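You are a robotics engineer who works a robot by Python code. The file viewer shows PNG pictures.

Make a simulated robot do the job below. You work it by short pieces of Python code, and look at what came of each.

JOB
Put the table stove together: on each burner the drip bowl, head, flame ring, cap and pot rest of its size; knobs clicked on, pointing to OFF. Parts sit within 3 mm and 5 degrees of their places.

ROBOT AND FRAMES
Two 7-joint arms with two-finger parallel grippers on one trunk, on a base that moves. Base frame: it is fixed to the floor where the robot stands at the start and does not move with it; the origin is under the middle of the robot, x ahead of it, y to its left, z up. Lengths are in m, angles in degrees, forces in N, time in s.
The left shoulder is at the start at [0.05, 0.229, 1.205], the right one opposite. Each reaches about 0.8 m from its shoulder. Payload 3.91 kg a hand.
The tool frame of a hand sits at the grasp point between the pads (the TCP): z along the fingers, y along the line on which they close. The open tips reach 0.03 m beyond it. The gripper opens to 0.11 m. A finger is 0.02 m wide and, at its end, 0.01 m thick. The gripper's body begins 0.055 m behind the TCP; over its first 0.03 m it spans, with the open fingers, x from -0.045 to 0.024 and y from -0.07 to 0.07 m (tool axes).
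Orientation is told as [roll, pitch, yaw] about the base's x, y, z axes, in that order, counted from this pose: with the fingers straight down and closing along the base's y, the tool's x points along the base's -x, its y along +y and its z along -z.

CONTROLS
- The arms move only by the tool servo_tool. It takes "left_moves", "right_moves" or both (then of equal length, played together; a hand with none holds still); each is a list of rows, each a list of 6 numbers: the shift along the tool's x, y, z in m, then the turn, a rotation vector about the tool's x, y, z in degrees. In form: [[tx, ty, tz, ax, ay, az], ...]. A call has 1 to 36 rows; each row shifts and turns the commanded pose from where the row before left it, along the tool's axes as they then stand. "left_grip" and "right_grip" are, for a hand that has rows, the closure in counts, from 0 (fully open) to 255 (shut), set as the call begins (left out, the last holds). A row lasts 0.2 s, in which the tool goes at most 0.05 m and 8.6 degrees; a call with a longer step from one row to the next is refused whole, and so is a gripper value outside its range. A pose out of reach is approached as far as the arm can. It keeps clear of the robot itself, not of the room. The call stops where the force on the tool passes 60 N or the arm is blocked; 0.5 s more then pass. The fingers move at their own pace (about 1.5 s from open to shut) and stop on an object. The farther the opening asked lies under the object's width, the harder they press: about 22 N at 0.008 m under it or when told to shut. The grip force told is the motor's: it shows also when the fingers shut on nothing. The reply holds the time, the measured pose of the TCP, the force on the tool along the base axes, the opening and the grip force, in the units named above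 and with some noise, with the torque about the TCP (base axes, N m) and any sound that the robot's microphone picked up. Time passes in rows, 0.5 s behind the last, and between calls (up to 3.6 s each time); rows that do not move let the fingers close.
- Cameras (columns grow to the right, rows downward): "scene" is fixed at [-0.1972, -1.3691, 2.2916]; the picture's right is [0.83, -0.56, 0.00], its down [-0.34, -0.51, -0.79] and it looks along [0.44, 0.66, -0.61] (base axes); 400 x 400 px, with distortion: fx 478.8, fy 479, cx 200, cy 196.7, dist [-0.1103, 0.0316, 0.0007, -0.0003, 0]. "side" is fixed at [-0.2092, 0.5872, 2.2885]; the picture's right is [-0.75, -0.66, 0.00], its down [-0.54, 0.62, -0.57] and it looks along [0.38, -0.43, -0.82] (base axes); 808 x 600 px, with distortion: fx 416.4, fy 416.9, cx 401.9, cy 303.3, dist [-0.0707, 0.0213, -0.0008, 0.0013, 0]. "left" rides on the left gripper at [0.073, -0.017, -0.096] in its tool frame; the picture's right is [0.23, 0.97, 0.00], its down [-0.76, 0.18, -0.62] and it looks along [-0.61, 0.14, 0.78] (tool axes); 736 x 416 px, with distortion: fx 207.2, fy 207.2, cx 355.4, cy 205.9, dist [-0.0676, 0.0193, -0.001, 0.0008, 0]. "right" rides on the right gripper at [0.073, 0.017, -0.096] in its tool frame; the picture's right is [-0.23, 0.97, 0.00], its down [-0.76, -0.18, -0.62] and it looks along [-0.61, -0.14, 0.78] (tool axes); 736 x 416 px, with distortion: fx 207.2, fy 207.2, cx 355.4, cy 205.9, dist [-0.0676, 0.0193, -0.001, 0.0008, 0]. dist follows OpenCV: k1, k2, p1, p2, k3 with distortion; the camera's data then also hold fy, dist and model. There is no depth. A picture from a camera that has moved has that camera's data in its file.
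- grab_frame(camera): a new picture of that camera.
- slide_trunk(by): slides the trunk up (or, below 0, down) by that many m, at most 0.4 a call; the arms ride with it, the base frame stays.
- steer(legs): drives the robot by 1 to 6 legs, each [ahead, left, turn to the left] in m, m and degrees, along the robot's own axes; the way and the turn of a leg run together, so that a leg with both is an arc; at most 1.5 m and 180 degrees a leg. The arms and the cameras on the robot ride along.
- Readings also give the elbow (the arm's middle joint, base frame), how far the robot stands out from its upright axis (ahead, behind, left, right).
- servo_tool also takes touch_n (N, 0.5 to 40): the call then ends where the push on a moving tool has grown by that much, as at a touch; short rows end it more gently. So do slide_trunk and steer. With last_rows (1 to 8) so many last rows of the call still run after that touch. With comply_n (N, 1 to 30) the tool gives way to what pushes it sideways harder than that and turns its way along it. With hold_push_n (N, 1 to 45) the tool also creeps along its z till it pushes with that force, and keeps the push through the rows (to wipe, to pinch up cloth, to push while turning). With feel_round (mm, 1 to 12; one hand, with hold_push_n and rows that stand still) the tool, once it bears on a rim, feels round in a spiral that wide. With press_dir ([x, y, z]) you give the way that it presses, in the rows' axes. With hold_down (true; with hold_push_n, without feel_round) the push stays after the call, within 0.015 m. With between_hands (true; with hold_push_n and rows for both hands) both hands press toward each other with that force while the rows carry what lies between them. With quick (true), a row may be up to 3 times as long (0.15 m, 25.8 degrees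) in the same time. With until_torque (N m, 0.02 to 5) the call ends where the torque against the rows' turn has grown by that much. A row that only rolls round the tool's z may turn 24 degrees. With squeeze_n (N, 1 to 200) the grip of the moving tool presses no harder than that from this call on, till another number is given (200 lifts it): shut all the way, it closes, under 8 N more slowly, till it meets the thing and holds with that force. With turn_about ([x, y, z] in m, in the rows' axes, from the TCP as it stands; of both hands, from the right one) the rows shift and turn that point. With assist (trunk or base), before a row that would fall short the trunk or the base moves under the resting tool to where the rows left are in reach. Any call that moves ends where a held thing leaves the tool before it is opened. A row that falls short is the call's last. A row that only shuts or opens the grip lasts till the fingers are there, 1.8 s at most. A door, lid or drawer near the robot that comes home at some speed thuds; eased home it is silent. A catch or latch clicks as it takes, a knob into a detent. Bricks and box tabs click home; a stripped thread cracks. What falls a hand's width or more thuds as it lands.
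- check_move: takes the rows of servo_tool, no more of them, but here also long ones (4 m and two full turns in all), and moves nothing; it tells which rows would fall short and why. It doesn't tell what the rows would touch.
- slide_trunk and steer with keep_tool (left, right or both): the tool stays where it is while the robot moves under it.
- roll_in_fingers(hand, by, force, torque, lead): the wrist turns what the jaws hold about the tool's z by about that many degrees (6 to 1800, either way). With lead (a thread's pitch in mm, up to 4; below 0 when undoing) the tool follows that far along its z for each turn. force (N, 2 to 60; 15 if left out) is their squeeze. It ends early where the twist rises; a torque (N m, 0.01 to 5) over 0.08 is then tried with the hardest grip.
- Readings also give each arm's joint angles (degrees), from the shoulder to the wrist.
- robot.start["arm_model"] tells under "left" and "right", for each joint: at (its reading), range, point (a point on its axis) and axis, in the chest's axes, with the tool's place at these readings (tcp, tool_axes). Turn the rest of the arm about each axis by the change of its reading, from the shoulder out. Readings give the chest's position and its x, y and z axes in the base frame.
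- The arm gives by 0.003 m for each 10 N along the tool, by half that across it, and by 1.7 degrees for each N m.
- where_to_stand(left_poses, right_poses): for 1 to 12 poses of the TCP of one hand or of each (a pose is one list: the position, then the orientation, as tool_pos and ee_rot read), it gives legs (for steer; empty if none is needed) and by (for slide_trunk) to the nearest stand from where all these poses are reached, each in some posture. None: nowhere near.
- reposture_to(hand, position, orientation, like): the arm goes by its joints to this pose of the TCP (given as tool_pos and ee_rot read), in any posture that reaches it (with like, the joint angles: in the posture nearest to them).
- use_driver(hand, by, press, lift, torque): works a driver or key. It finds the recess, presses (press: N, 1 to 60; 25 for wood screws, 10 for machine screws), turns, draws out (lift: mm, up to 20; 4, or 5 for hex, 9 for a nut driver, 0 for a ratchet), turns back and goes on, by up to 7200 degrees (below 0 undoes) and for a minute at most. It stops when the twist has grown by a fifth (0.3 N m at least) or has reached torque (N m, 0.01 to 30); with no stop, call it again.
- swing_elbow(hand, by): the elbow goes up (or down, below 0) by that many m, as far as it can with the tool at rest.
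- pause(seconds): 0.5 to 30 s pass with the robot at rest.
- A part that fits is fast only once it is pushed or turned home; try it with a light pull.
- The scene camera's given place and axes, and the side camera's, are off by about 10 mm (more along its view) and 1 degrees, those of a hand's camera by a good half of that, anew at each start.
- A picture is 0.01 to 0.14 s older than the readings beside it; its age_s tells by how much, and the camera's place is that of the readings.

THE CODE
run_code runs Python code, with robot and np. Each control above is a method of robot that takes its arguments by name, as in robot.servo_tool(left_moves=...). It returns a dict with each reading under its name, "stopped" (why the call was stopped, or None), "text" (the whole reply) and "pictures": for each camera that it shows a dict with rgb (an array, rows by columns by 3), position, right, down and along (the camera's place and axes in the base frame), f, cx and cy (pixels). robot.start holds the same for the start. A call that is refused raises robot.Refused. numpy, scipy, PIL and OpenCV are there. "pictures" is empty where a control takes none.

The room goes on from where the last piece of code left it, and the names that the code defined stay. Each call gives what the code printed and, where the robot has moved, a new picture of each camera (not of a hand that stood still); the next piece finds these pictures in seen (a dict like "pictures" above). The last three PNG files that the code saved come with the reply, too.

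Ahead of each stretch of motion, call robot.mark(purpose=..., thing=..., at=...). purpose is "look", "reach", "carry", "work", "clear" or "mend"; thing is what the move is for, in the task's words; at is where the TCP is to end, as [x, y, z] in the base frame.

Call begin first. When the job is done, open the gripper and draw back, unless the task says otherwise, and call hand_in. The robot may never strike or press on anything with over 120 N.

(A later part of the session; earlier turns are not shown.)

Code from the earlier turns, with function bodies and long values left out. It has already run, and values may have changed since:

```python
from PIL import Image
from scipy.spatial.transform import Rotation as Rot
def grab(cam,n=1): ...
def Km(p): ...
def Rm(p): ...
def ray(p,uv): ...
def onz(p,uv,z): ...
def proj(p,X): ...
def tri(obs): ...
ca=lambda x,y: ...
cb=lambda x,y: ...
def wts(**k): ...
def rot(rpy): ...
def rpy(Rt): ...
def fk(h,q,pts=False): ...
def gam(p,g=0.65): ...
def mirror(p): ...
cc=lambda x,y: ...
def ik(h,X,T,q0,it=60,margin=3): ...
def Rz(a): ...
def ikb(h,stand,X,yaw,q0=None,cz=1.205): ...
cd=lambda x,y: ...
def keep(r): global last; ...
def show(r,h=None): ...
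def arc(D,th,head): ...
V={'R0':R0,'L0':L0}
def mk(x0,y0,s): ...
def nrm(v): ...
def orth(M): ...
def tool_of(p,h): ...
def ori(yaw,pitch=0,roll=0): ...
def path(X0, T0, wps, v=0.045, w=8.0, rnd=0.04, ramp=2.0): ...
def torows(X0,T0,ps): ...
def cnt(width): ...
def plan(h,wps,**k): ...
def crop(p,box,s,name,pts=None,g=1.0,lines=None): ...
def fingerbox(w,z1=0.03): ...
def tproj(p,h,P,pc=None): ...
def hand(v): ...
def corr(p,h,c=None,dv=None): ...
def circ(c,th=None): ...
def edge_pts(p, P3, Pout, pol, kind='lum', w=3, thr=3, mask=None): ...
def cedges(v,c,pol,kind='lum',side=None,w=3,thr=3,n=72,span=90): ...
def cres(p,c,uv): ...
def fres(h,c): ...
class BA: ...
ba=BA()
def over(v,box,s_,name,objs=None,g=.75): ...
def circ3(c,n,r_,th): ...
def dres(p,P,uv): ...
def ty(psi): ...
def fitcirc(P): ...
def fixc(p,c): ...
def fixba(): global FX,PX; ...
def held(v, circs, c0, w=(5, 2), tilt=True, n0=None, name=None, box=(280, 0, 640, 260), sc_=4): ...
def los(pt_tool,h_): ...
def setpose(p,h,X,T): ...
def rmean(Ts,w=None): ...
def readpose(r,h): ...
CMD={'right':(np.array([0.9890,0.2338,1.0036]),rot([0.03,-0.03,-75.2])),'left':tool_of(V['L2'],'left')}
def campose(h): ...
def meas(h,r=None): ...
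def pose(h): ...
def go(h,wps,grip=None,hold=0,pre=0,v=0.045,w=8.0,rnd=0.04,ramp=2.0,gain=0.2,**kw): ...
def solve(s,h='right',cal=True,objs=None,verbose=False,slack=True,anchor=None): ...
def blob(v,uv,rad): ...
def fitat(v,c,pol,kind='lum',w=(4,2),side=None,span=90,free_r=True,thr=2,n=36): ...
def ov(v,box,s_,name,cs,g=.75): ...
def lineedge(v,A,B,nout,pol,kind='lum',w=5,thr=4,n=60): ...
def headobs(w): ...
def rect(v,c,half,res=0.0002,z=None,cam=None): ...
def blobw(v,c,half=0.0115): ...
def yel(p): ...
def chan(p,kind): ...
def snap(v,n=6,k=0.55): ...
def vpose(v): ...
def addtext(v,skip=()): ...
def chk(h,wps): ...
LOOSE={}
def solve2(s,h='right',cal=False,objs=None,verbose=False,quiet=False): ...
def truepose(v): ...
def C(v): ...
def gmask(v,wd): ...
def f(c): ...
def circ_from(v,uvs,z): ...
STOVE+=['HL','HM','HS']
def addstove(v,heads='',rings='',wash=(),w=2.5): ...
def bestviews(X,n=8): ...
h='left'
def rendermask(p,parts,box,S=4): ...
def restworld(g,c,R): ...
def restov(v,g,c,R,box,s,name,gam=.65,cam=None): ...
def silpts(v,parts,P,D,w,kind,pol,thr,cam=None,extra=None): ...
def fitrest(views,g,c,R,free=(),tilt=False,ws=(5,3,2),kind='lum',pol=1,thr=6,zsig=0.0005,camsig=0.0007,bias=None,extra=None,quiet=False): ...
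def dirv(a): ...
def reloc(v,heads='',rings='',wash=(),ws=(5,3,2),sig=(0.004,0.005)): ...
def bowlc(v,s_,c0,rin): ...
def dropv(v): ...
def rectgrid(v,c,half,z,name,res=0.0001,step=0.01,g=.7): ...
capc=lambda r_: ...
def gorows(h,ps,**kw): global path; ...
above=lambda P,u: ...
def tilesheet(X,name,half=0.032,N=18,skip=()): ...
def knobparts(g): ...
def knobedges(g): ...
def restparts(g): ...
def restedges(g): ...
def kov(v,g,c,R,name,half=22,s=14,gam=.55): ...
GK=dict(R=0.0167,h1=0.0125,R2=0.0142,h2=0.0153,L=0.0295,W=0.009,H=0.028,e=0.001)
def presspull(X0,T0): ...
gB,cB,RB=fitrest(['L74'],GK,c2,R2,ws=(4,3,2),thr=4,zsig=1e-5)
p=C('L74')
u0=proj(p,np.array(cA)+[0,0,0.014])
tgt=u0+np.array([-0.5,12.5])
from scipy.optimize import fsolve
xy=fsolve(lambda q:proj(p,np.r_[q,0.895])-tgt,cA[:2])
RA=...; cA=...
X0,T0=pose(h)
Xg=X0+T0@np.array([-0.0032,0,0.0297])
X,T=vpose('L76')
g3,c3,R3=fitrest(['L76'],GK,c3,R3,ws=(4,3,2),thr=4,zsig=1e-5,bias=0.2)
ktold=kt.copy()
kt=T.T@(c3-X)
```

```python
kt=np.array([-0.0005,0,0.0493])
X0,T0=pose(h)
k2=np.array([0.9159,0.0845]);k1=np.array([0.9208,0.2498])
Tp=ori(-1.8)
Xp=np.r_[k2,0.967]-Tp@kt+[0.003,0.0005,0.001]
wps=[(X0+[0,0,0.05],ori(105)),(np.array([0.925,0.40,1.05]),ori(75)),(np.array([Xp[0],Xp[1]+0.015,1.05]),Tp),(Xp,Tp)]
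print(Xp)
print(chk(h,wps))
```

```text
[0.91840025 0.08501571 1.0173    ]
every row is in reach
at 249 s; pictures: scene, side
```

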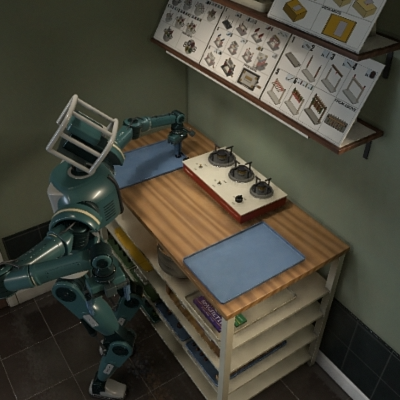

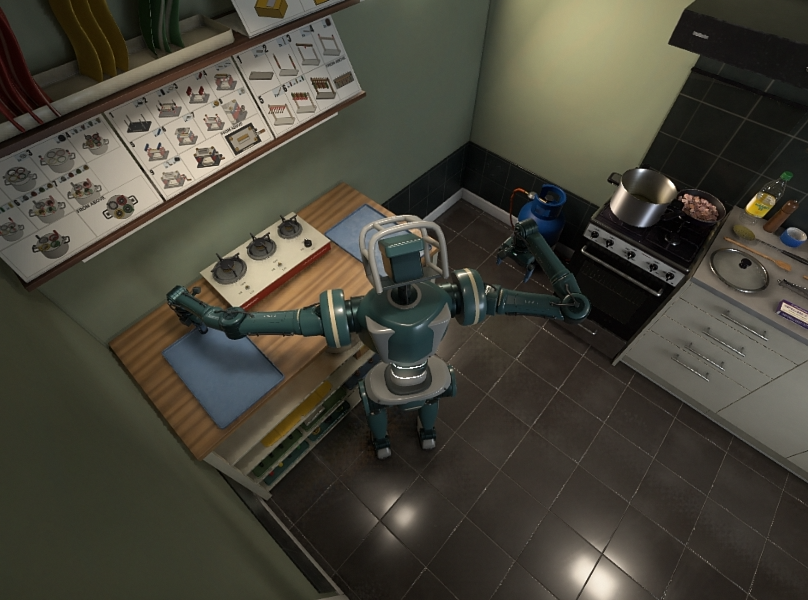

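```python
robot.mark(purpose='carry',thing='knob',at=(Xp+[0,0,-0.017]).round(4).tolist())
go(h,wps,rnd=0.03,ramp=2.5,hold=2)
v='L77';snap(v,8)
ba.DD[v]=np.r_[-0.003,0,-0.001,0,0,0]
Image.fromarray(np.clip(V[v]['rgb'],0,255).astype(np.uint8)).resize((1472,832)).save('d.png')
```

```text
t253.7 20rows cmd [0.9186 0.0848 1.0175] [-0.1 -0.  -1.8] meas-cmd [ 1.1 -1.1  1.2] [-0.3 -0.   0. ] F [0.0, -0.4, -0.1] M [0.0, -0.03, -0.02] w 0.009 gf 22.3 
    q [76.7, 55.4, -67.1, 69.8, 78.9, -98.1, 47.4] chest [0.235, 0.0624, 1.2058]
at 254 s; pictures: scene, left, side, d.png
```

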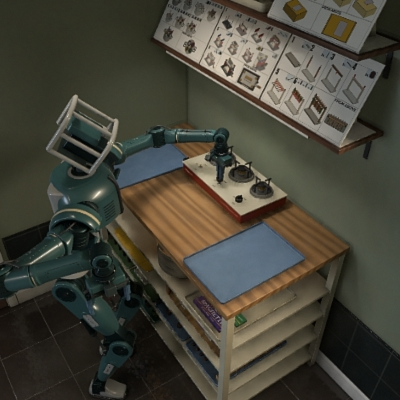

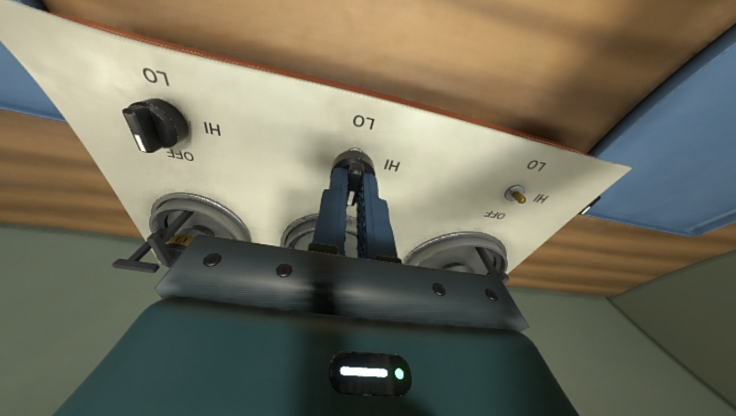

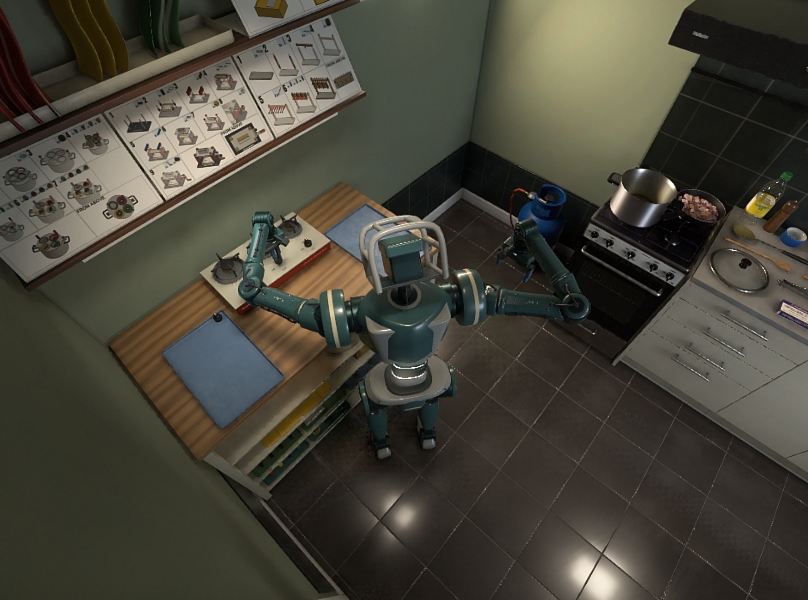

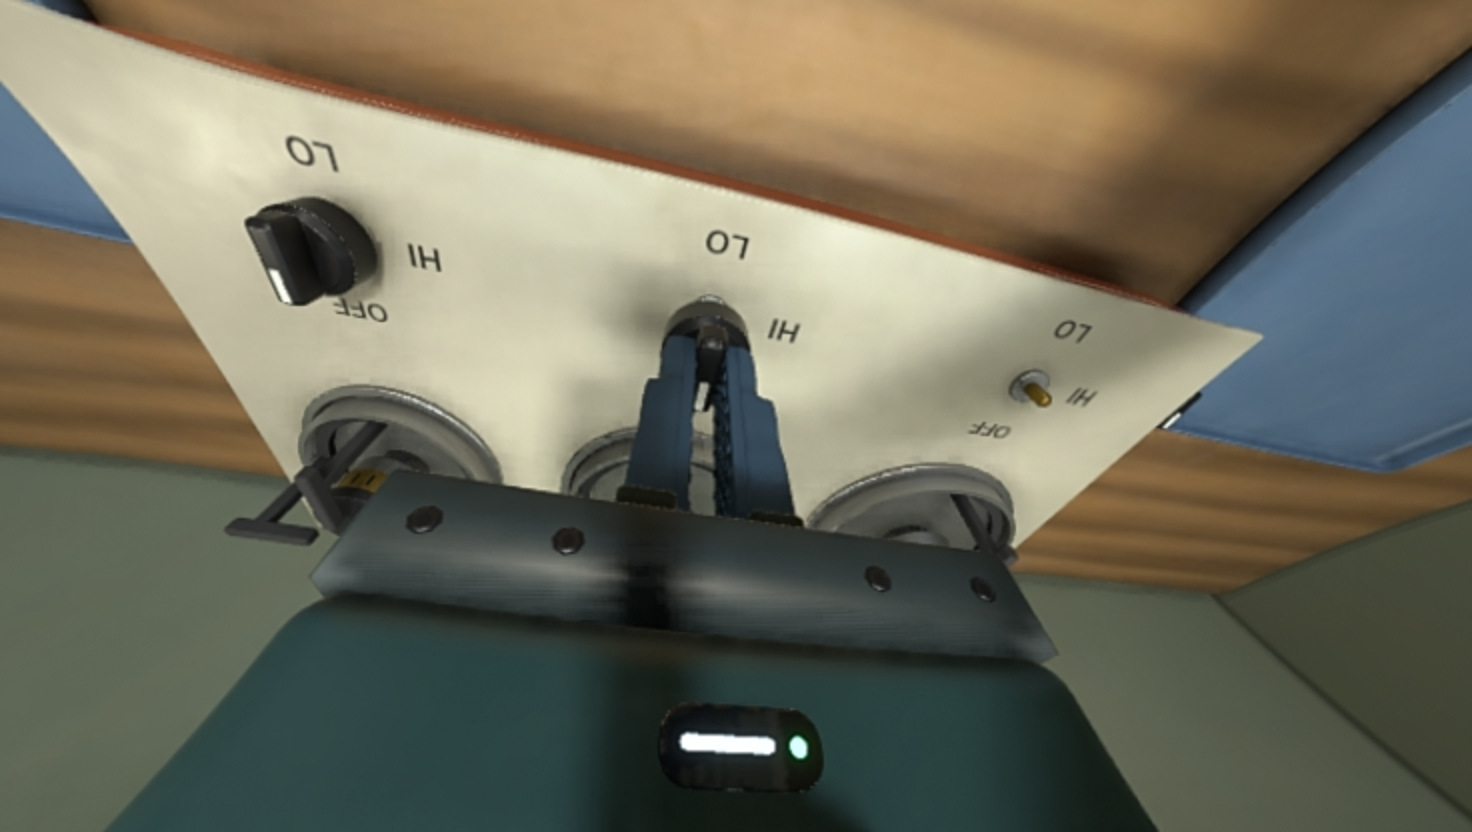

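```python
Xt,Tt=reloc(v,'','',[1],ws=(3,2,1.5))
kn=Xt+Tt@kt;print('knob',kn,'err mm',(kn[:2]-k2)*1e3)
print([ (o[1],o[2]) for o in ba.po if o[0]==v][:20])
a=kov(v,GK,kn,Rot.from_euler('z',-1.8,degrees=True).as_matrix(),'a.png',50,10)
```

```text
[('HI1', [1.6, -0.3]), ('HI3', [-0.1, -0.7]), ('LO1', [1.5, -0.3]), ('LO2', [0.9, -0.8]), ('LO3', [-0.3, -1.1]), ('OFF1', [0.3, -0.6]), ('OFF3', [-2.2, -3.6])]
[('HI1', [0.3, 0.1]), ('HI3', [0.0, 0.2]), ('LO1', [0.0, 0.3]), ('LO2', [0.1, 0.1]), ('LO3', [0.1, 0.2]), ('OFF1', [-0.7, -0.3]), ('OFF3', [-1.8, -2.9])]
[('HI1', [0.3, 0.1]), ('HI3', [0.0, 0.2]), ('LO1', [0.1, 0.3]), ('LO2', [0.1, 0.1]), ('LO3', [0.1, 0.2]), ('OFF1', [-0.7, -0.3]), ('OFF3', [-1.8, -2.9])]
   L77 k1 wash 18 mean -0.00 rms 0.12
   L77 HI1 [-0.3 -0.1]
   L77 HI3 [-0.  -0.2]
   L77 LO1 [-0.1 -0.2]
   L77 LO2 [-0.1 -0.1]
   L77 LO3 [-0.1 -0.2]
   L77 OFF1 [0.7 0.3]
   L77 OFF3 [1.8 2.9]
L77 offset [-2.  -0.4 -1.6] [ 0.02 -0.04  0.04]
tool [0.9171 0.0839 1.0165] [-0.16 -0.07 -1.76] CMD [0.9186 0.0848 1.0175]
knob [0.91764685 0.08372808 0.96718914] err mm [ 1.74685271 -0.77191841]
[('HI1', array([540.65626161, 198.11457924])), ('HI3', array([211.85840444, 128.53224008])), ('LO1', array([535.48367087, 164.66422561])), ('LO2', array([362.85033782, 121.24259444])), ('LO3', array([154.8100208 ,  75.75968055])), ('OFF1', array([494.18446594, 214.86202609])), ('OFF3', array([178.62266507, 152.48609357]))]
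at 254 s; pictures: a.png
```

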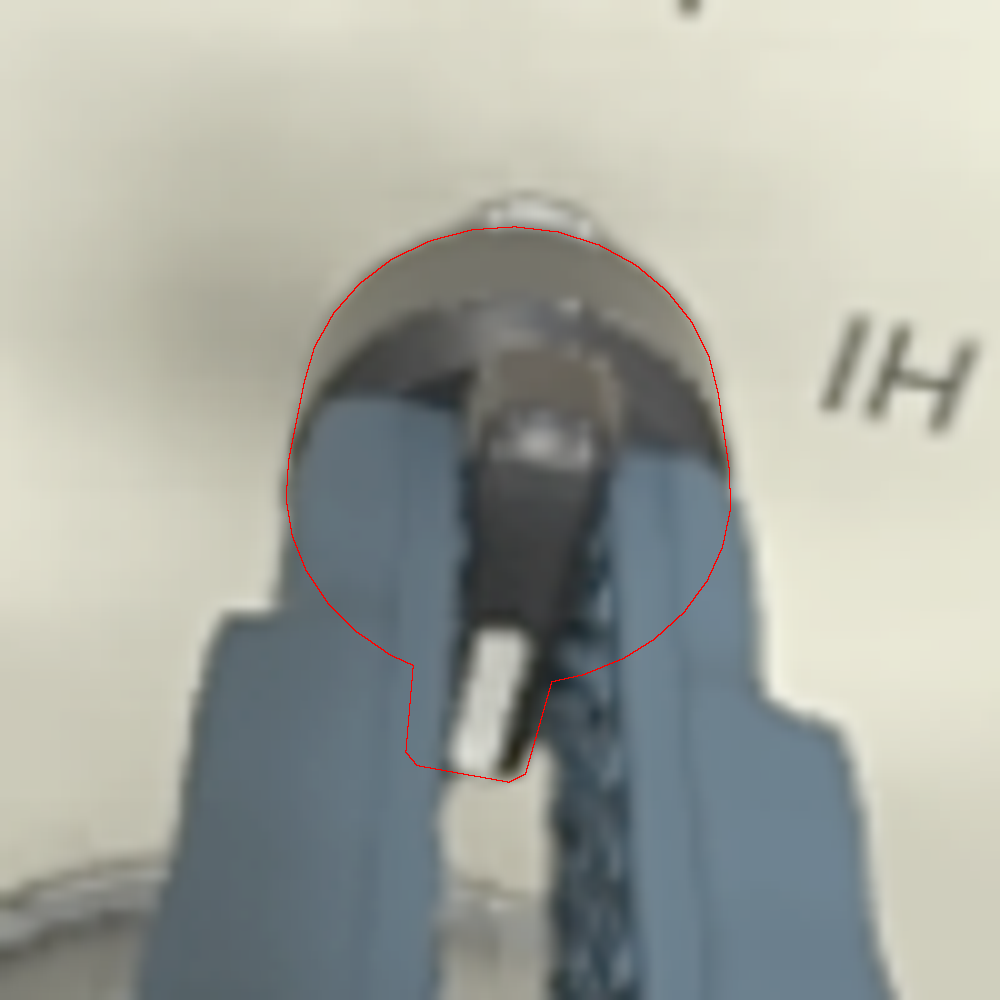

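```python
ba.po=[o for o in ba.po if not(o[0]==v and o[1] in('OFF3','HI2'))]
uv=blobw(v,ba.p('HI2'),0.0105);print(uv-proj(C(v),ba.p('HI2')))
ba.po.append((v,'HI2',uv))
ba.solve(objs=STOVE,verbose=[v],quiet=True)
Xt,Tt=truepose(v);kn=Xt+Tt@kt;print(Xt,rpy(Tt),'knob',kn,'err mm',(kn[:2]-k2)*1e3)
print([ (n,ba.p(n)) for n in ('HI2','LO2','OFF2')])
try: print({k:ba.O[k] for k in ('k1','k2','k3')})
except Exception as e: print(e, [a for a in dir(ba) if not a.startswith('_')])
```

```text
[-0.33452131  0.16287452]
   L77 k1 wash 18 mean -0.00 rms 0.12
   L77 HI1 [-0.3 -0.1]
   L77 HI3 [ 0.1 -0. ]
   L77 LO1 [-0.1 -0.3]
   L77 LO2 [-0.2 -0. ]
   L77 LO3 [-0. -0.]
   L77 OFF1 [0.7 0.2]
   L77 HI2 [ 0.2 -0.1]
L77 offset [-2.2 -0.4 -1.5] [-0.02 -0.08 -0.03]
[0.91687747 0.08393739 1.0166156 ] [-0.20063843 -0.10525137 -1.82247751] knob [0.91746224 0.08374606 0.9673169 ] err mm [ 1.56224195 -0.75393937]
[('HI2', array([0.91711314, 0.11914653, 0.94601618])), ('LO2', array([0.88461198, 0.08544214, 0.94605292])), ('OFF2', array([0.94757202, 0.08440767, 0.94595892]))]
'BA' object has no attribute 'O' ['D', 'DD', 'addc', 'c', 'co', 'obs', 'p', 'par', 'po', 'prior', 'pt', 'sd', 'solve']
at 254 s; pictures: none, as the robot has not moved
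```

```python
X0,T0=pose(h);T1=ori(-1.7)
d=np.array([-0.0014,0.0006,0])
ps=[(X0+d+[0,0,-0.0005],T1),(X0+d+[0,0,-0.0015],T1)]+[(X0+d+[0,0,-0.0015-0.003*i],T1) for i in range(1,8)]
r=gorows(h,ps,touch_n=4)
v='L78';snap(v,8);ba.DD[v]=ba.DD['L77'].copy()
def reloc2(v,skip,wash=(),add=()):
    LOOSE[v]=[0.004,0.005]
    for i,w in enumerate((3,2,1.5)):
        ba.co=[o for o in ba.co if o[0]!=v];ba.po=[o for o in ba.po if o[0]!=v]
        addtext(v,skip=skip)
        for nm in add:
            ba.po=[o for o in ba.po if not(o[0]==v and o[1]==nm)]+[(v,nm,blobw(v,ba.p(nm),0.0105))]
        for k in wash: ba.obs(v,'k%d'%k,'wash',1,'lum',w=w,side='near',span=70,thr=3,n=48)
        ba.solve(objs=STOVE,verbose=[v] if i==2 else [],quiet=True)
    Xt,Tt=truepose(v);print('tool',Xt.round(4),rpy(Tt).round(2),'CMD',CMD[h][0].round(4));return Xt,Tt
Xt,Tt=reloc2(v,('OFF3',),[1],['HI2'])
kn=Xt+Tt@kt;print('knob',kn,'err mm',(kn[:2]-k2)*1e3)
a=kov(v,GK,kn,Rot.from_euler('z',-1.8,degrees=True).as_matrix(),'a.png',50,10)
```

```text
t256.0 9rows cmd [0.9172 0.0854 1.0001] [ 0.   0.  -1.7] meas-cmd [ 1.2 -0.3 -0. ] [ 0.  -0.1  0.1] F [-1.0, -1.3, -1.8] M [-0.01, -0.06, 0.06] w 0.009 gf 21.9 
    q [74.6, 55.6, -67.2, 70.2, 78.4, -96.2, 47.6] chest [0.235, 0.0623, 1.2057]
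    ['heard: snap', "stopped in row 9 (left hand): the force on the tool changed by as much as was asked; the commanded pose now lies on the row's line, as far along as the tool got"]
[('HI1', [0.2, 0.1]), ('HI3', [-0.1, 0.6]), ('LO1', [0.2, 0.1]), ('LO2', [0.5, 0.2]), ('LO3', [-0.2, 0.7]), ('OFF1', [-0.6, -0.5])]
[('HI1', [0.1, 0.3]), ('HI3', [-0.1, 0.1]), ('LO1', [0.0, 0.2]), ('LO2', [0.3, -0.1]), ('LO3', [0.0, 0.1]), ('OFF1', [-0.8, -0.4])]
[('HI1', [0.1, 0.3]), ('HI3', [-0.1, 0.1]), ('LO1', [0.0, 0.2]), ('LO2', [0.3, -0.1]), ('LO3', [0.0, 0.1]), ('OFF1', [-0.8, -0.4])]
   L78 k1 wash 18 mean 0.03 rms 0.16
   L78 HI1 [-0.1 -0.3]
   L78 HI3 [ 0.1 -0.1]
   L78 LO1 [-0.  -0.2]
   L78 LO2 [-0.3  0.1]
   L78 LO3 [-0.  -0.1]
   L78 OFF1 [0.8 0.4]
   L78 HI2 [0.2 0. ]
L78 offset [-2.3 -0.7 -1.7] [ 0.11 -0.1  -0.08]
tool [0.9156 0.0846 0.9985] [ 0.11 -0.13 -1.75] CMD [0.9172 0.0854 1.0001]
knob [0.91617751 0.08463299 0.94916818] err mm [0.27751418 0.1329874 ]
at 256 s; pictures: scene, left, side, a.png
```

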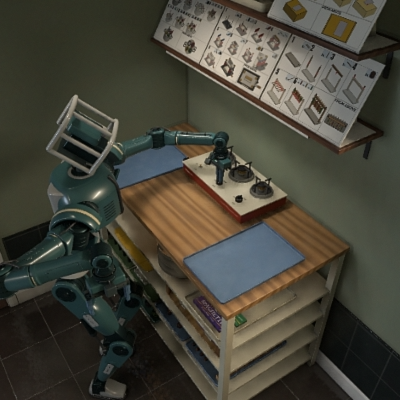

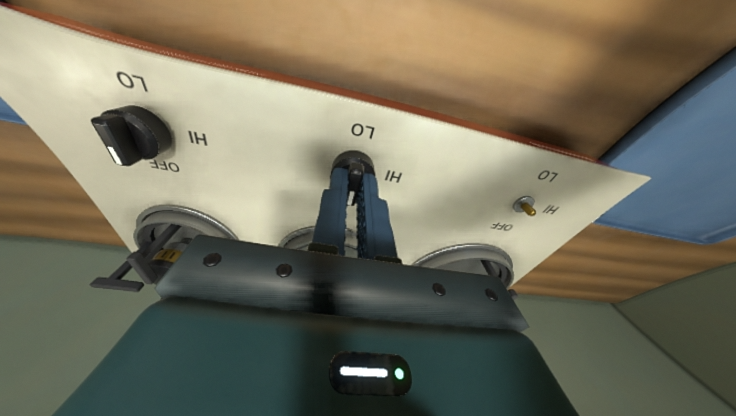

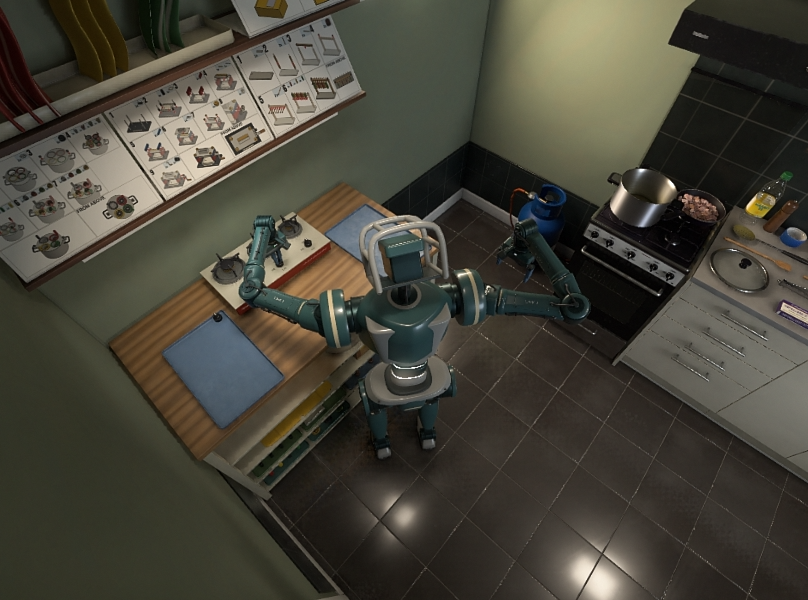

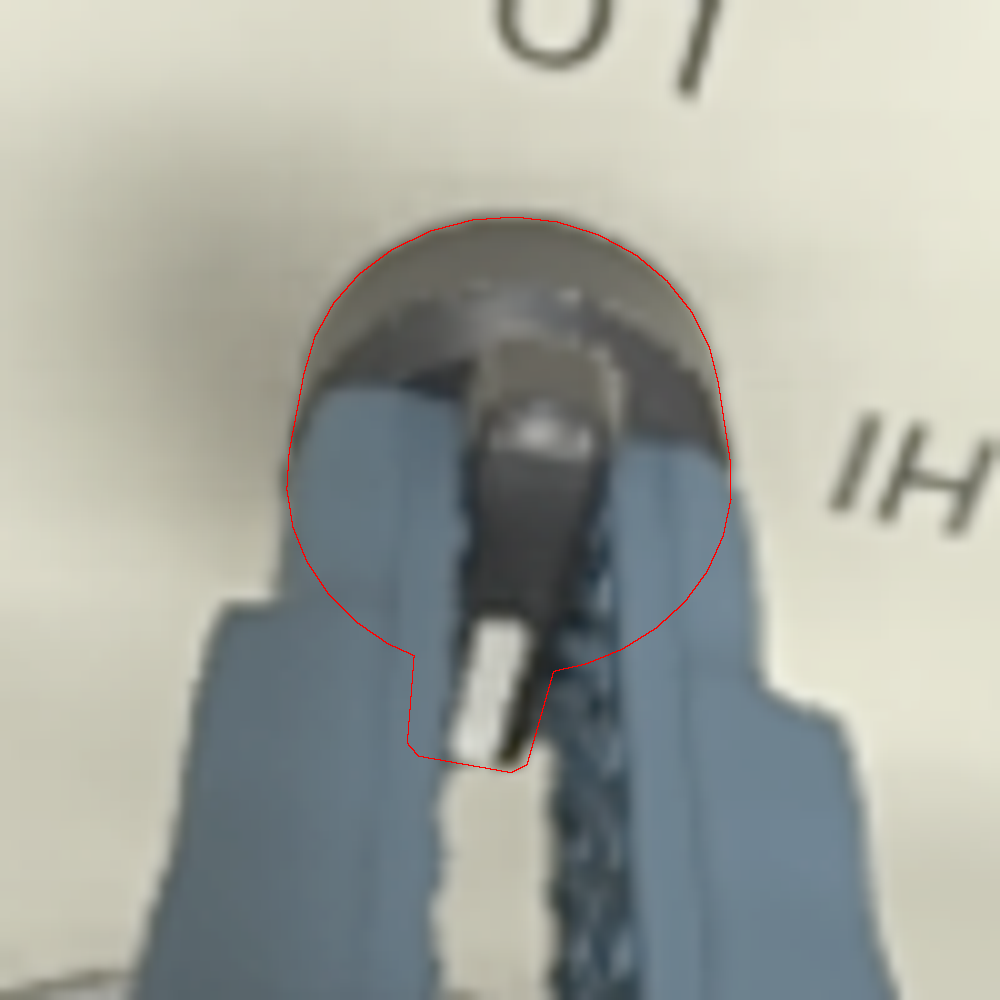

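```python
X0,T0=pose(h)
robot.mark(purpose='work',thing='knob',at=X0.round(4).tolist())
r1,r2=presspull(X0,T0)
v='L79';snap(v,8);ba.DD[v]=ba.DD['L78'].copy()
Xt,Tt=reloc2(v,('OFF3',),[1],['HI2'])
kn=Xt+Tt@kt;print('knob',kn,'err mm',(kn[:2]-k2)*1e3)
```

```text
t256.9 4rows cmd [0.9172 0.0854 0.9961] [ 0.   0.  -1.7] meas-cmd [ 1.1 -0.3  4. ] [-0.  -0.2  0.1] F [0.6, 0.6, 5.6] M [0.03, 0.01, 0.0] w 0.009 gf 21.5 
    q [74.5, 55.5, -67.2, 70.0, 78.3, -96.2, 47.6] chest [0.2346, 0.0628, 1.2033]
t258.4 5rows cmd [0.9172 0.0854 1.0017] [ 0.   0.  -1.7] meas-cmd [ 0.9 -0.2  1.3] [ 0.1 -0.1  0.1] F [-0.5, 0.3, 0.3] M [0.03, -0.01, -0.03] w 0.009 gf 22.2 
    q [74.8, 55.3, -67.0, 70.0, 78.3, -96.8, 47.7] chest [0.2332, 0.0639, 1.2047]
    ['heard: pop']
[('HI1', [0.3, -0.4]), ('HI3', [1.6, -0.4]), ('LO1', [-0.1, -0.5]), ('LO2', [1.1, -0.6]), ('LO3', [2.5, -0.0]), ('OFF1', [-0.5, -1.2])]
[('HI1', [0.3, 0.3]), ('HI3', [-0.1, 0.1]), ('LO1', [-0.0, 0.1]), ('LO2', [0.3, -0.1]), ('LO3', [-0.0, 0.1]), ('OFF1', [-0.5, -0.4])]
[('HI1', [0.3, 0.3]), ('HI3', [-0.1, 0.1]), ('LO1', [0.0, 0.2]), ('LO2', [0.3, -0.1]), ('LO3', [-0.0, 0.1]), ('OFF1', [-0.5, -0.4])]
   L79 k1 wash 18 mean 0.02 rms 0.16
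   L79 HI1 [-0.3 -0.3]
   L79 HI3 [ 0.1 -0.1]
   L79 LO1 [-0.  -0.2]
   L79 LO2 [-0.3  0.1]
   L79 LO3 [ 0.  -0.1]
   L79 OFF1 [0.5 0.4]
   L79 HI2 [0.1 0. ]
L79 offset [-2.2 -1.3 -0.5] [ 0.1  -0.11 -0.09]
tool [0.9156 0.0839 1.0019] [ 0.17 -0.14 -1.74] CMD [0.9172 0.0854 1.0017]
knob [0.91618781 0.08407174 0.95261438] err mm [ 0.28780572 -0.42825957]
at 258 s; pictures: scene, left, side
```

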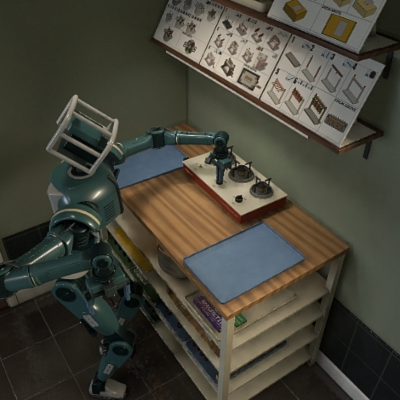

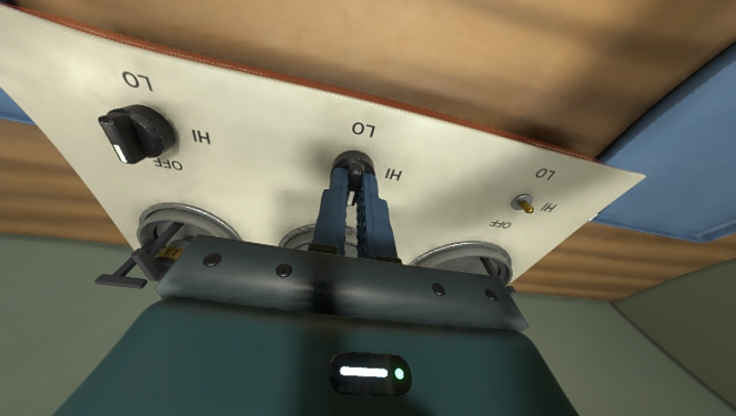

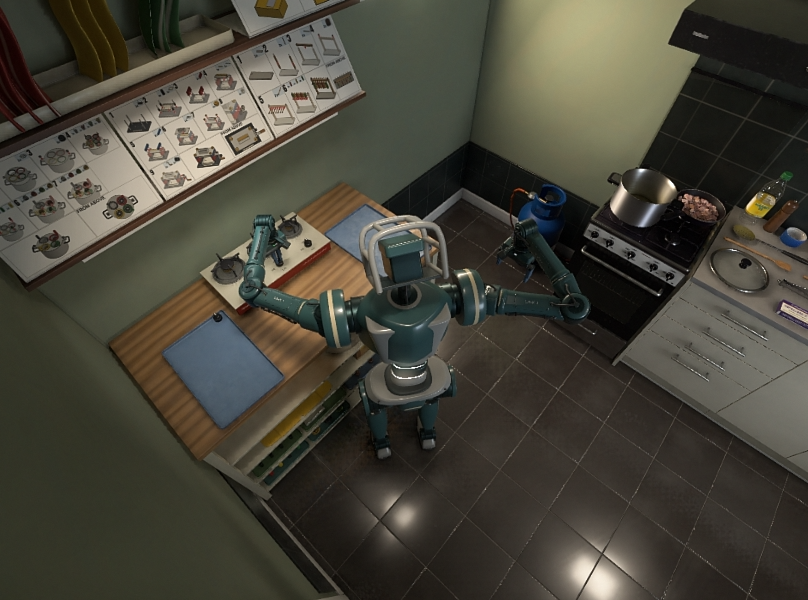

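```python
X0,T0=pose(h)
robot.mark(purpose='mend',thing='knob',at=[0.9172,0.0854,1.0])
go(h,[(X0+[0,0,0.014],T0)],v=0.02,ramp=1.0,hold=2,gain=0)
v='L80';snap(v,8);ba.DD[v]=ba.DD['L79'].copy()
Xt,Tt=reloc2(v,('OFF3',),[1],['HI2'])
kn=Xt+Tt@kt;print('knob',kn,'err mm',(kn[:2]-k2)*1e3)
a=kov(v,GK,kn,Rot.from_euler('z',-1.8,degrees=True).as_matrix(),'a.png',50,10)
```

```text
t259.3 4rows cmd [0.9172 0.0854 1.0157] [ 0.   0.  -1.7] meas-cmd [ 1.6 -0.7  1.8] [ 0. -0.  0.] F [0.0, 0.7, 0.5] M [0.02, 0.01, 0.0] w 0.009 gf 22.4 
    q [76.2, 55.3, -66.5, 70.1, 78.4, -98.6, 47.7] chest [0.2331, 0.0639, 1.2047]
[('HI1', [-0.1, 0.3]), ('HI3', [-0.5, 0.4]), ('LO1', [-0.6, 0.3]), ('LO2', [-0.3, 0.4]), ('LO3', [-0.7, 0.4]), ('OFF1', [-0.6, -0.2])]
[('HI1', [0.3, 0.2]), ('HI3', [0.0, 0.0]), ('LO1', [-0.1, 0.2]), ('LO2', [0.2, 0.1]), ('LO3', [-0.0, -0.0]), ('OFF1', [-0.2, -0.3])]
[('HI1', [0.3, 0.2]), ('HI3', [0.0, 0.0]), ('LO1', [-0.1, 0.2]), ('LO2', [0.2, 0.1]), ('LO3', [-0.0, -0.0]), ('OFF1', [-0.2, -0.3])]
   L80 k1 wash 18 mean -0.01 rms 0.10
   L80 HI1 [-0.3 -0.2]
   L80 HI3 [-0. -0.]
   L80 LO1 [ 0.1 -0.2]
   L80 LO2 [-0.2 -0.1]
   L80 LO3 [0. 0.]
   L80 OFF1 [0.2 0.3]
   L80 HI2 [ 0.1 -0.1]
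L80 offset [-2.3 -1.  -0.7] [ 0.14 -0.06 -0.12]
tool [0.9157 0.084  1.016 ] [ 0.17 -0.08 -1.8 ] CMD [0.9172 0.0854 1.0157]
knob [0.91631284 0.0841006  0.96673814] err mm [ 0.41284254 -0.39939526]
at 259 s; pictures: scene, left, side, a.png
```

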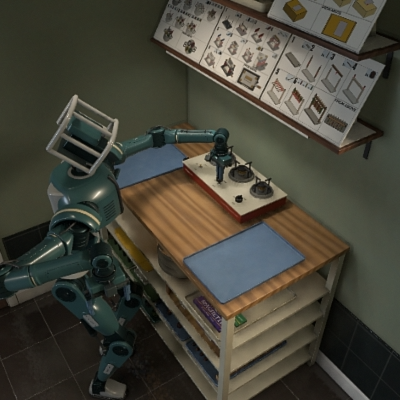

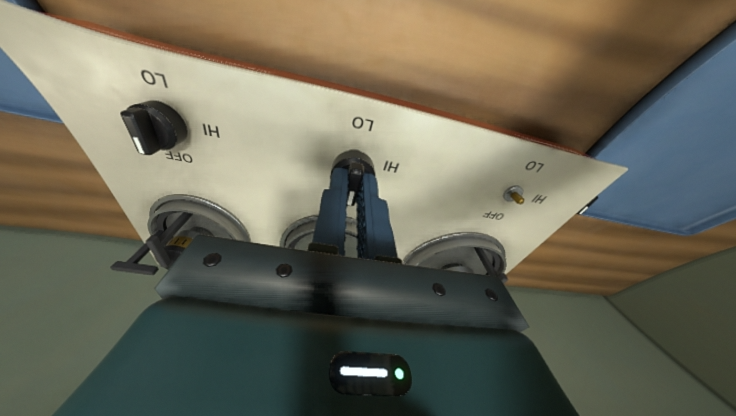

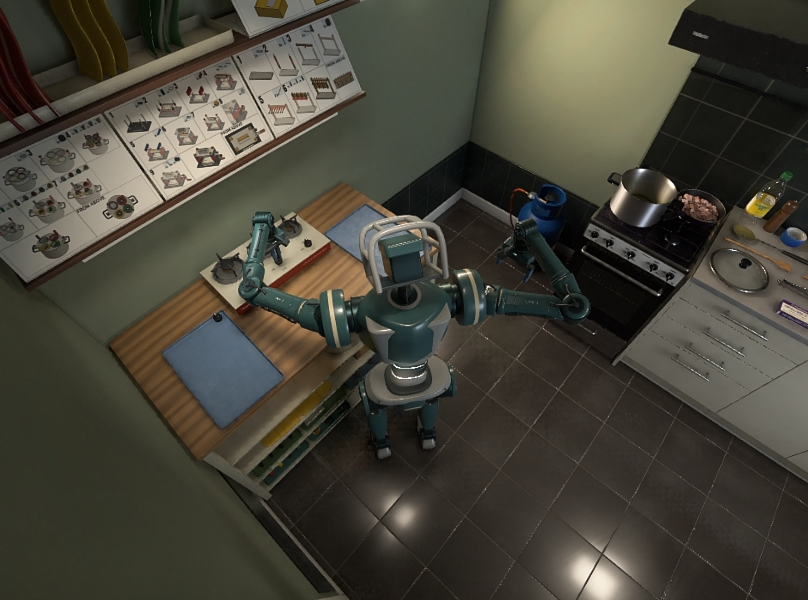

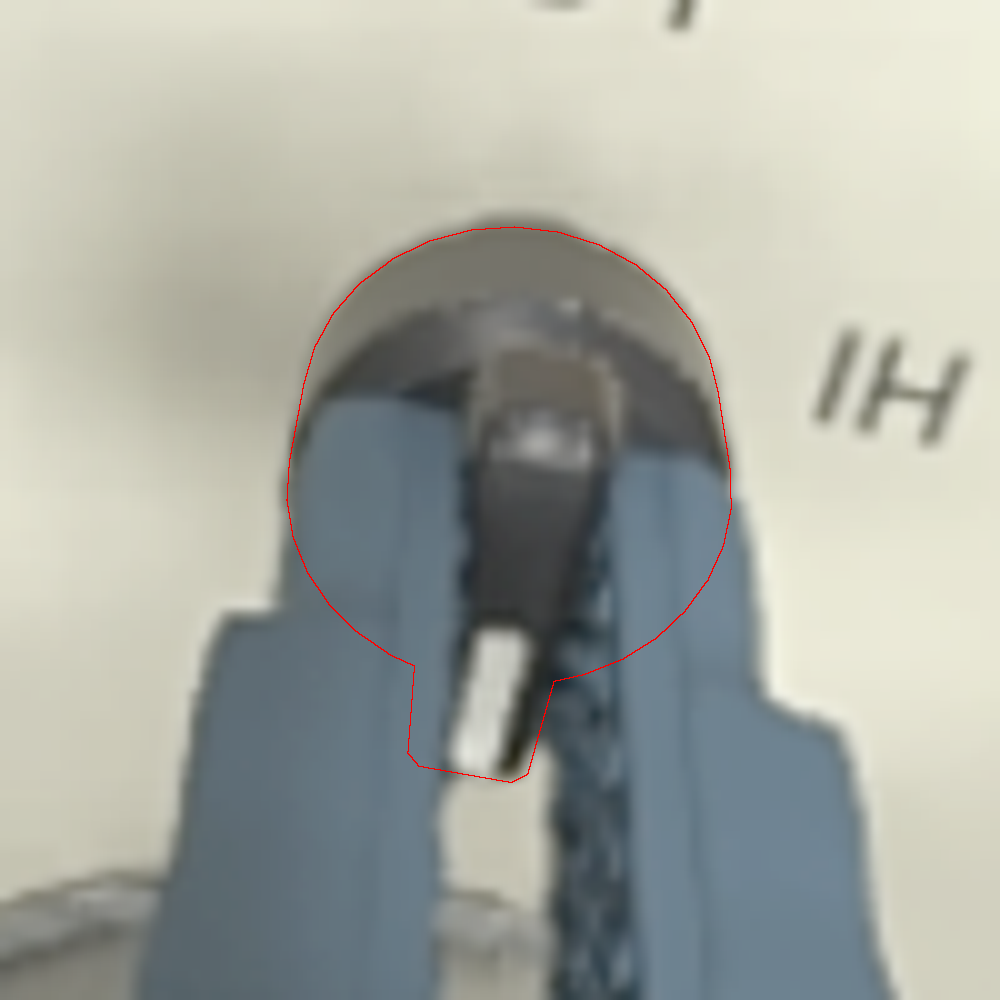

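```python
X0,T0=pose(h)
d=np.array([-0.0002,0.0001,0])
ps=[(X0+d+[0,0,-0.003*i],T0) for i in range(1,6)]+[(X0+d+[0,0,-0.015-0.002*i],T0) for i in range(1,5)]
r=gorows(h,ps,touch_n=8,hold=2)
v='L81';snap(v,8);ba.DD[v]=ba.DD['L78'].copy()
Xt,Tt=reloc2(v,('OFF3',),[1],['HI2'])
kn=Xt+Tt@kt;print('knob',kn,'err mm',(kn[:2]-k2)*1e3)
```

```text
t261.9 11rows cmd [0.917  0.0855 0.9997] [ 0.   0.  -1.7] meas-cmd [ 1.  -0.5 -0. ] [ 0.1 -0.   0. ] F [-2.6, 2.0, 1.7] M [-0.01, -0.05, 0.0] w 0.009 gf 21.8 
    q [74.2, 55.2, -66.5, 69.8, 77.9, -96.6, 47.5] chest [0.2329, 0.0628, 1.2048]
    ['heard: snap', "stopped in row 10 (left hand): the force on the tool changed by as much as was asked; the commanded pose now lies on the row's line, as far along as the tool got"]
[('HI1', [-0.2, -0.5]), ('HI3', [0.0, -0.5]), ('LO1', [-0.2, -0.6]), ('LO2', [0.3, -0.7]), ('LO3', [0.0, -0.5]), ('OFF1', [-0.5, -1.1])]
[('HI1', [0.1, 0.2]), ('HI3', [-0.1, 0.0]), ('LO1', [0.0, 0.2]), ('LO2', [0.2, -0.0]), ('LO3', [-0.0, 0.0]), ('OFF1', [-0.4, -0.4])]
[('HI1', [0.1, 0.2]), ('HI3', [-0.1, 0.0]), ('LO1', [0.0, 0.1]), ('LO2', [0.2, -0.0]), ('LO3', [-0.0, 0.0]), ('OFF1', [-0.4, -0.4])]
   L81 k1 wash 18 mean 0.03 rms 0.18
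   L81 HI1 [-0.1 -0.2]
   L81 HI3 [ 0.1 -0. ]
   L81 LO1 [-0.  -0.2]
   L81 LO2 [-0.2  0. ]
   L81 LO3 [ 0. -0.]
   L81 OFF1 [0.4 0.4]
   L81 HI2 [ 0.1 -0. ]
L81 offset [-1.9 -0.7 -1.2] [ 0.17 -0.1  -0.09]
tool [0.9156 0.0845 0.9985] [ 0.23 -0.1  -1.76] CMD [0.917  0.0855 0.9997]
knob [0.91623181 0.08468285 0.94917346] err mm [0.33180787 0.18284605]
at 262 s; pictures: scene, left, side
```

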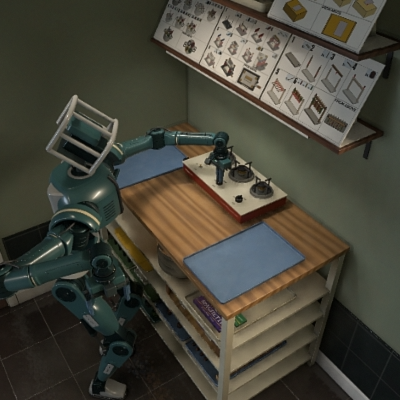

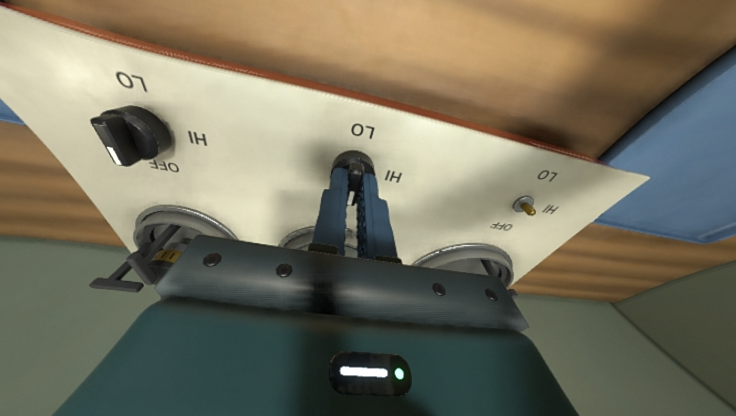

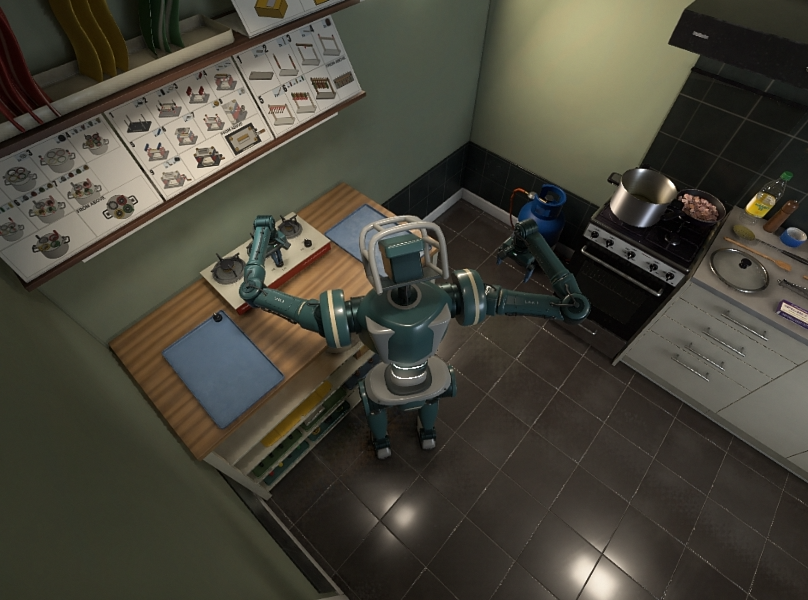

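```python
X0,T0=pose(h)
robot.mark(purpose='work',thing='knob',at=X0.round(4).tolist())
r=gorows(h,[(X0+[0,0,0.0003],T0),(X0+[0,0,0.0007],T0)],hold=3,gain=0)
print(r['text'])
```

```text
t262.9 5rows cmd [0.917  0.0855 1.0004] [ 0.   0.  -1.7] meas-cmd [ 1.  -0.4 -0.7] [ 0.1 -0.   0. ] F [-0.5, 0.4, 0.0] M [-0.01, -0.02, 0.04] w 0.009 gf 22.0 
    q [74.1, 55.4, -66.5, 70.1, 77.9, -96.6, 47.6] chest [0.2334, 0.0627, 1.2049]
time_s: 262.9
left_tool_pos: [0.9173, 0.0852, 1.0012]
left_ee_rot: [0.1, -0.1, -1.6]
left_force: [-0.5, 0.4, 0.0]
left_mean force: [-0.3, 0.17, -0.05]
left_wrist_torque: [-0.01, -0.02, 0.04]
left_width: 0.009
left_gripper_force: 22.0
left_joint angles: [74.1, 55.4, -66.5, 70.1, 77.9, -96.6, 47.6]
left_elbow: [0.7085, 0.2995, 1.1589]
right_tool_pos: [0.1265, -0.4087, 1.1273]
right_ee_rot: [-0.2, -0.3, -93.1]
right_force: [0.4, -0.7, -0.1]
right_mean force: [0.21, -0.06, 0.27]
right_wrist_torque: [0.0, 0.01, -0.01]
right_width: 0.11
right_gripper_force: 0.1
right_joint angles: [74.8, 121.1, -54.3, 132.3, -69.0, 101.1, -108.4]
right_elbow: [-0.1398, -0.2841, 1.2528]
left joints allow a turn about the tool's z of: [220.0, -120.0]
trunk travel left (down, up): [-0.425, 0.078]
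robot x, y, heading: [0.2337, 0.0647, -37.0]
stands out: [0.584, 0.295, 0.54, 0.567]
chest position: [0.2334, 0.0627, 1.2049]
chest axes: [[0.797, -0.6039, 0.0], [0.6039, 0.797, 0.0], [0.0, 0.0, 1.0]]
stops so far: 1
at 263 s; pictures: scene, side
```

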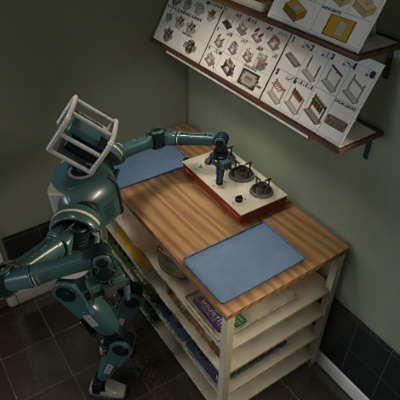

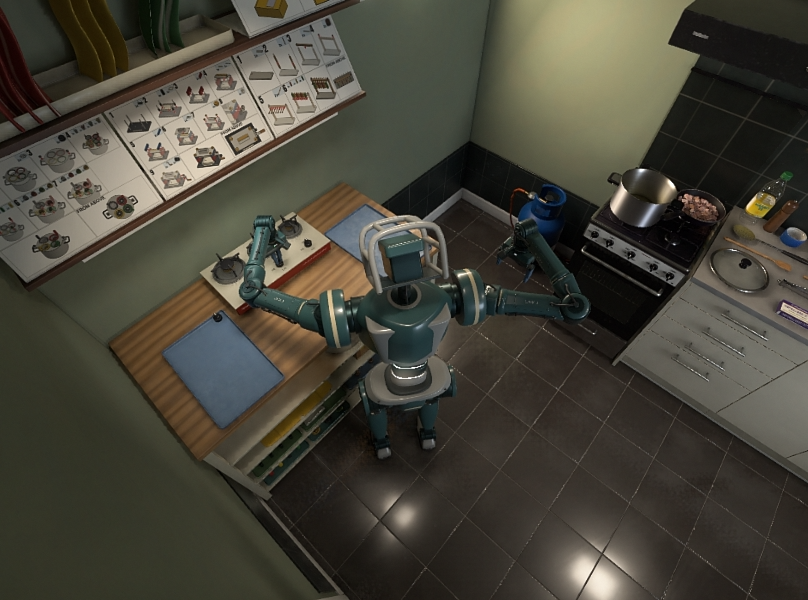

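```python
X0,T0=pose(h)
r=gorows(h,[(X0+[0,0,0.0005],T0),(X0+[0,0,0.001],T0)],hold=3,gain=0)
print(r['left_mean force'])
v='L82';snap(v,8);ba.DD[v]=ba.DD['L81'].copy()
Xt,Tt=reloc2(v,('OFF3',),[1],['HI2'])
kn=Xt+Tt@kt;print('knob',kn,'err mm',(kn[:2]-k2)*1e3)
```

```text
t264.0 5rows cmd [0.917  0.0855 1.0014] [ 0.   0.  -1.7] meas-cmd [ 1.  -0.4 -1.7] [ 0.1 -0.   0. ] F [-0.8, 0.7, -3.2] M [-0.01, -0.06, 0.0] w 0.009 gf 21.6 
    q [74.1, 55.4, -66.4, 70.1, 78.0, -96.6, 47.6] chest [0.2336, 0.0647, 1.2049]
[-0.54, 0.06, -2.77]
[('HI1', [0.4, 0.9]), ('HI3', [-0.5, 0.4]), ('LO1', [0.8, 0.6]), ('LO2', [0.3, 0.3]), ('LO3', [-0.8, 0.2]), ('OFF1', [0.0, 0.2])]
[('HI1', [0.1, 0.2]), ('HI3', [-0.1, 0.1]), ('LO1', [0.1, 0.1]), ('LO2', [0.1, -0.1]), ('LO3', [-0.0, 0.1]), ('OFF1', [-0.3, -0.3])]
[('HI1', [0.0, 0.2]), ('HI3', [-0.1, 0.1]), ('LO1', [0.1, 0.1]), ('LO2', [0.2, -0.1]), ('LO3', [-0.0, 0.1]), ('OFF1', [-0.4, -0.3])]
   L82 k1 wash 18 mean 0.03 rms 0.15
   L82 HI1 [-0.  -0.2]
   L82 HI3 [ 0.1 -0.1]
   L82 LO1 [-0.1 -0.1]
   L82 LO2 [-0.2  0.1]
   L82 LO3 [ 0.  -0.1]
   L82 OFF1 [0.3 0.3]
   L82 HI2 [ 0.1 -0. ]
L82 offset [-1.9 -0.7 -2. ] [ 0.13 -0.09 -0.09]
tool [0.9156 0.0846 0.9985] [ 0.17 -0.1  -1.76] CMD [0.917  0.0855 1.0014]
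knob [0.91622301 0.08469165 0.94919103] err mm [0.32301176 0.19164913]
at 264 s; pictures: scene, side
```

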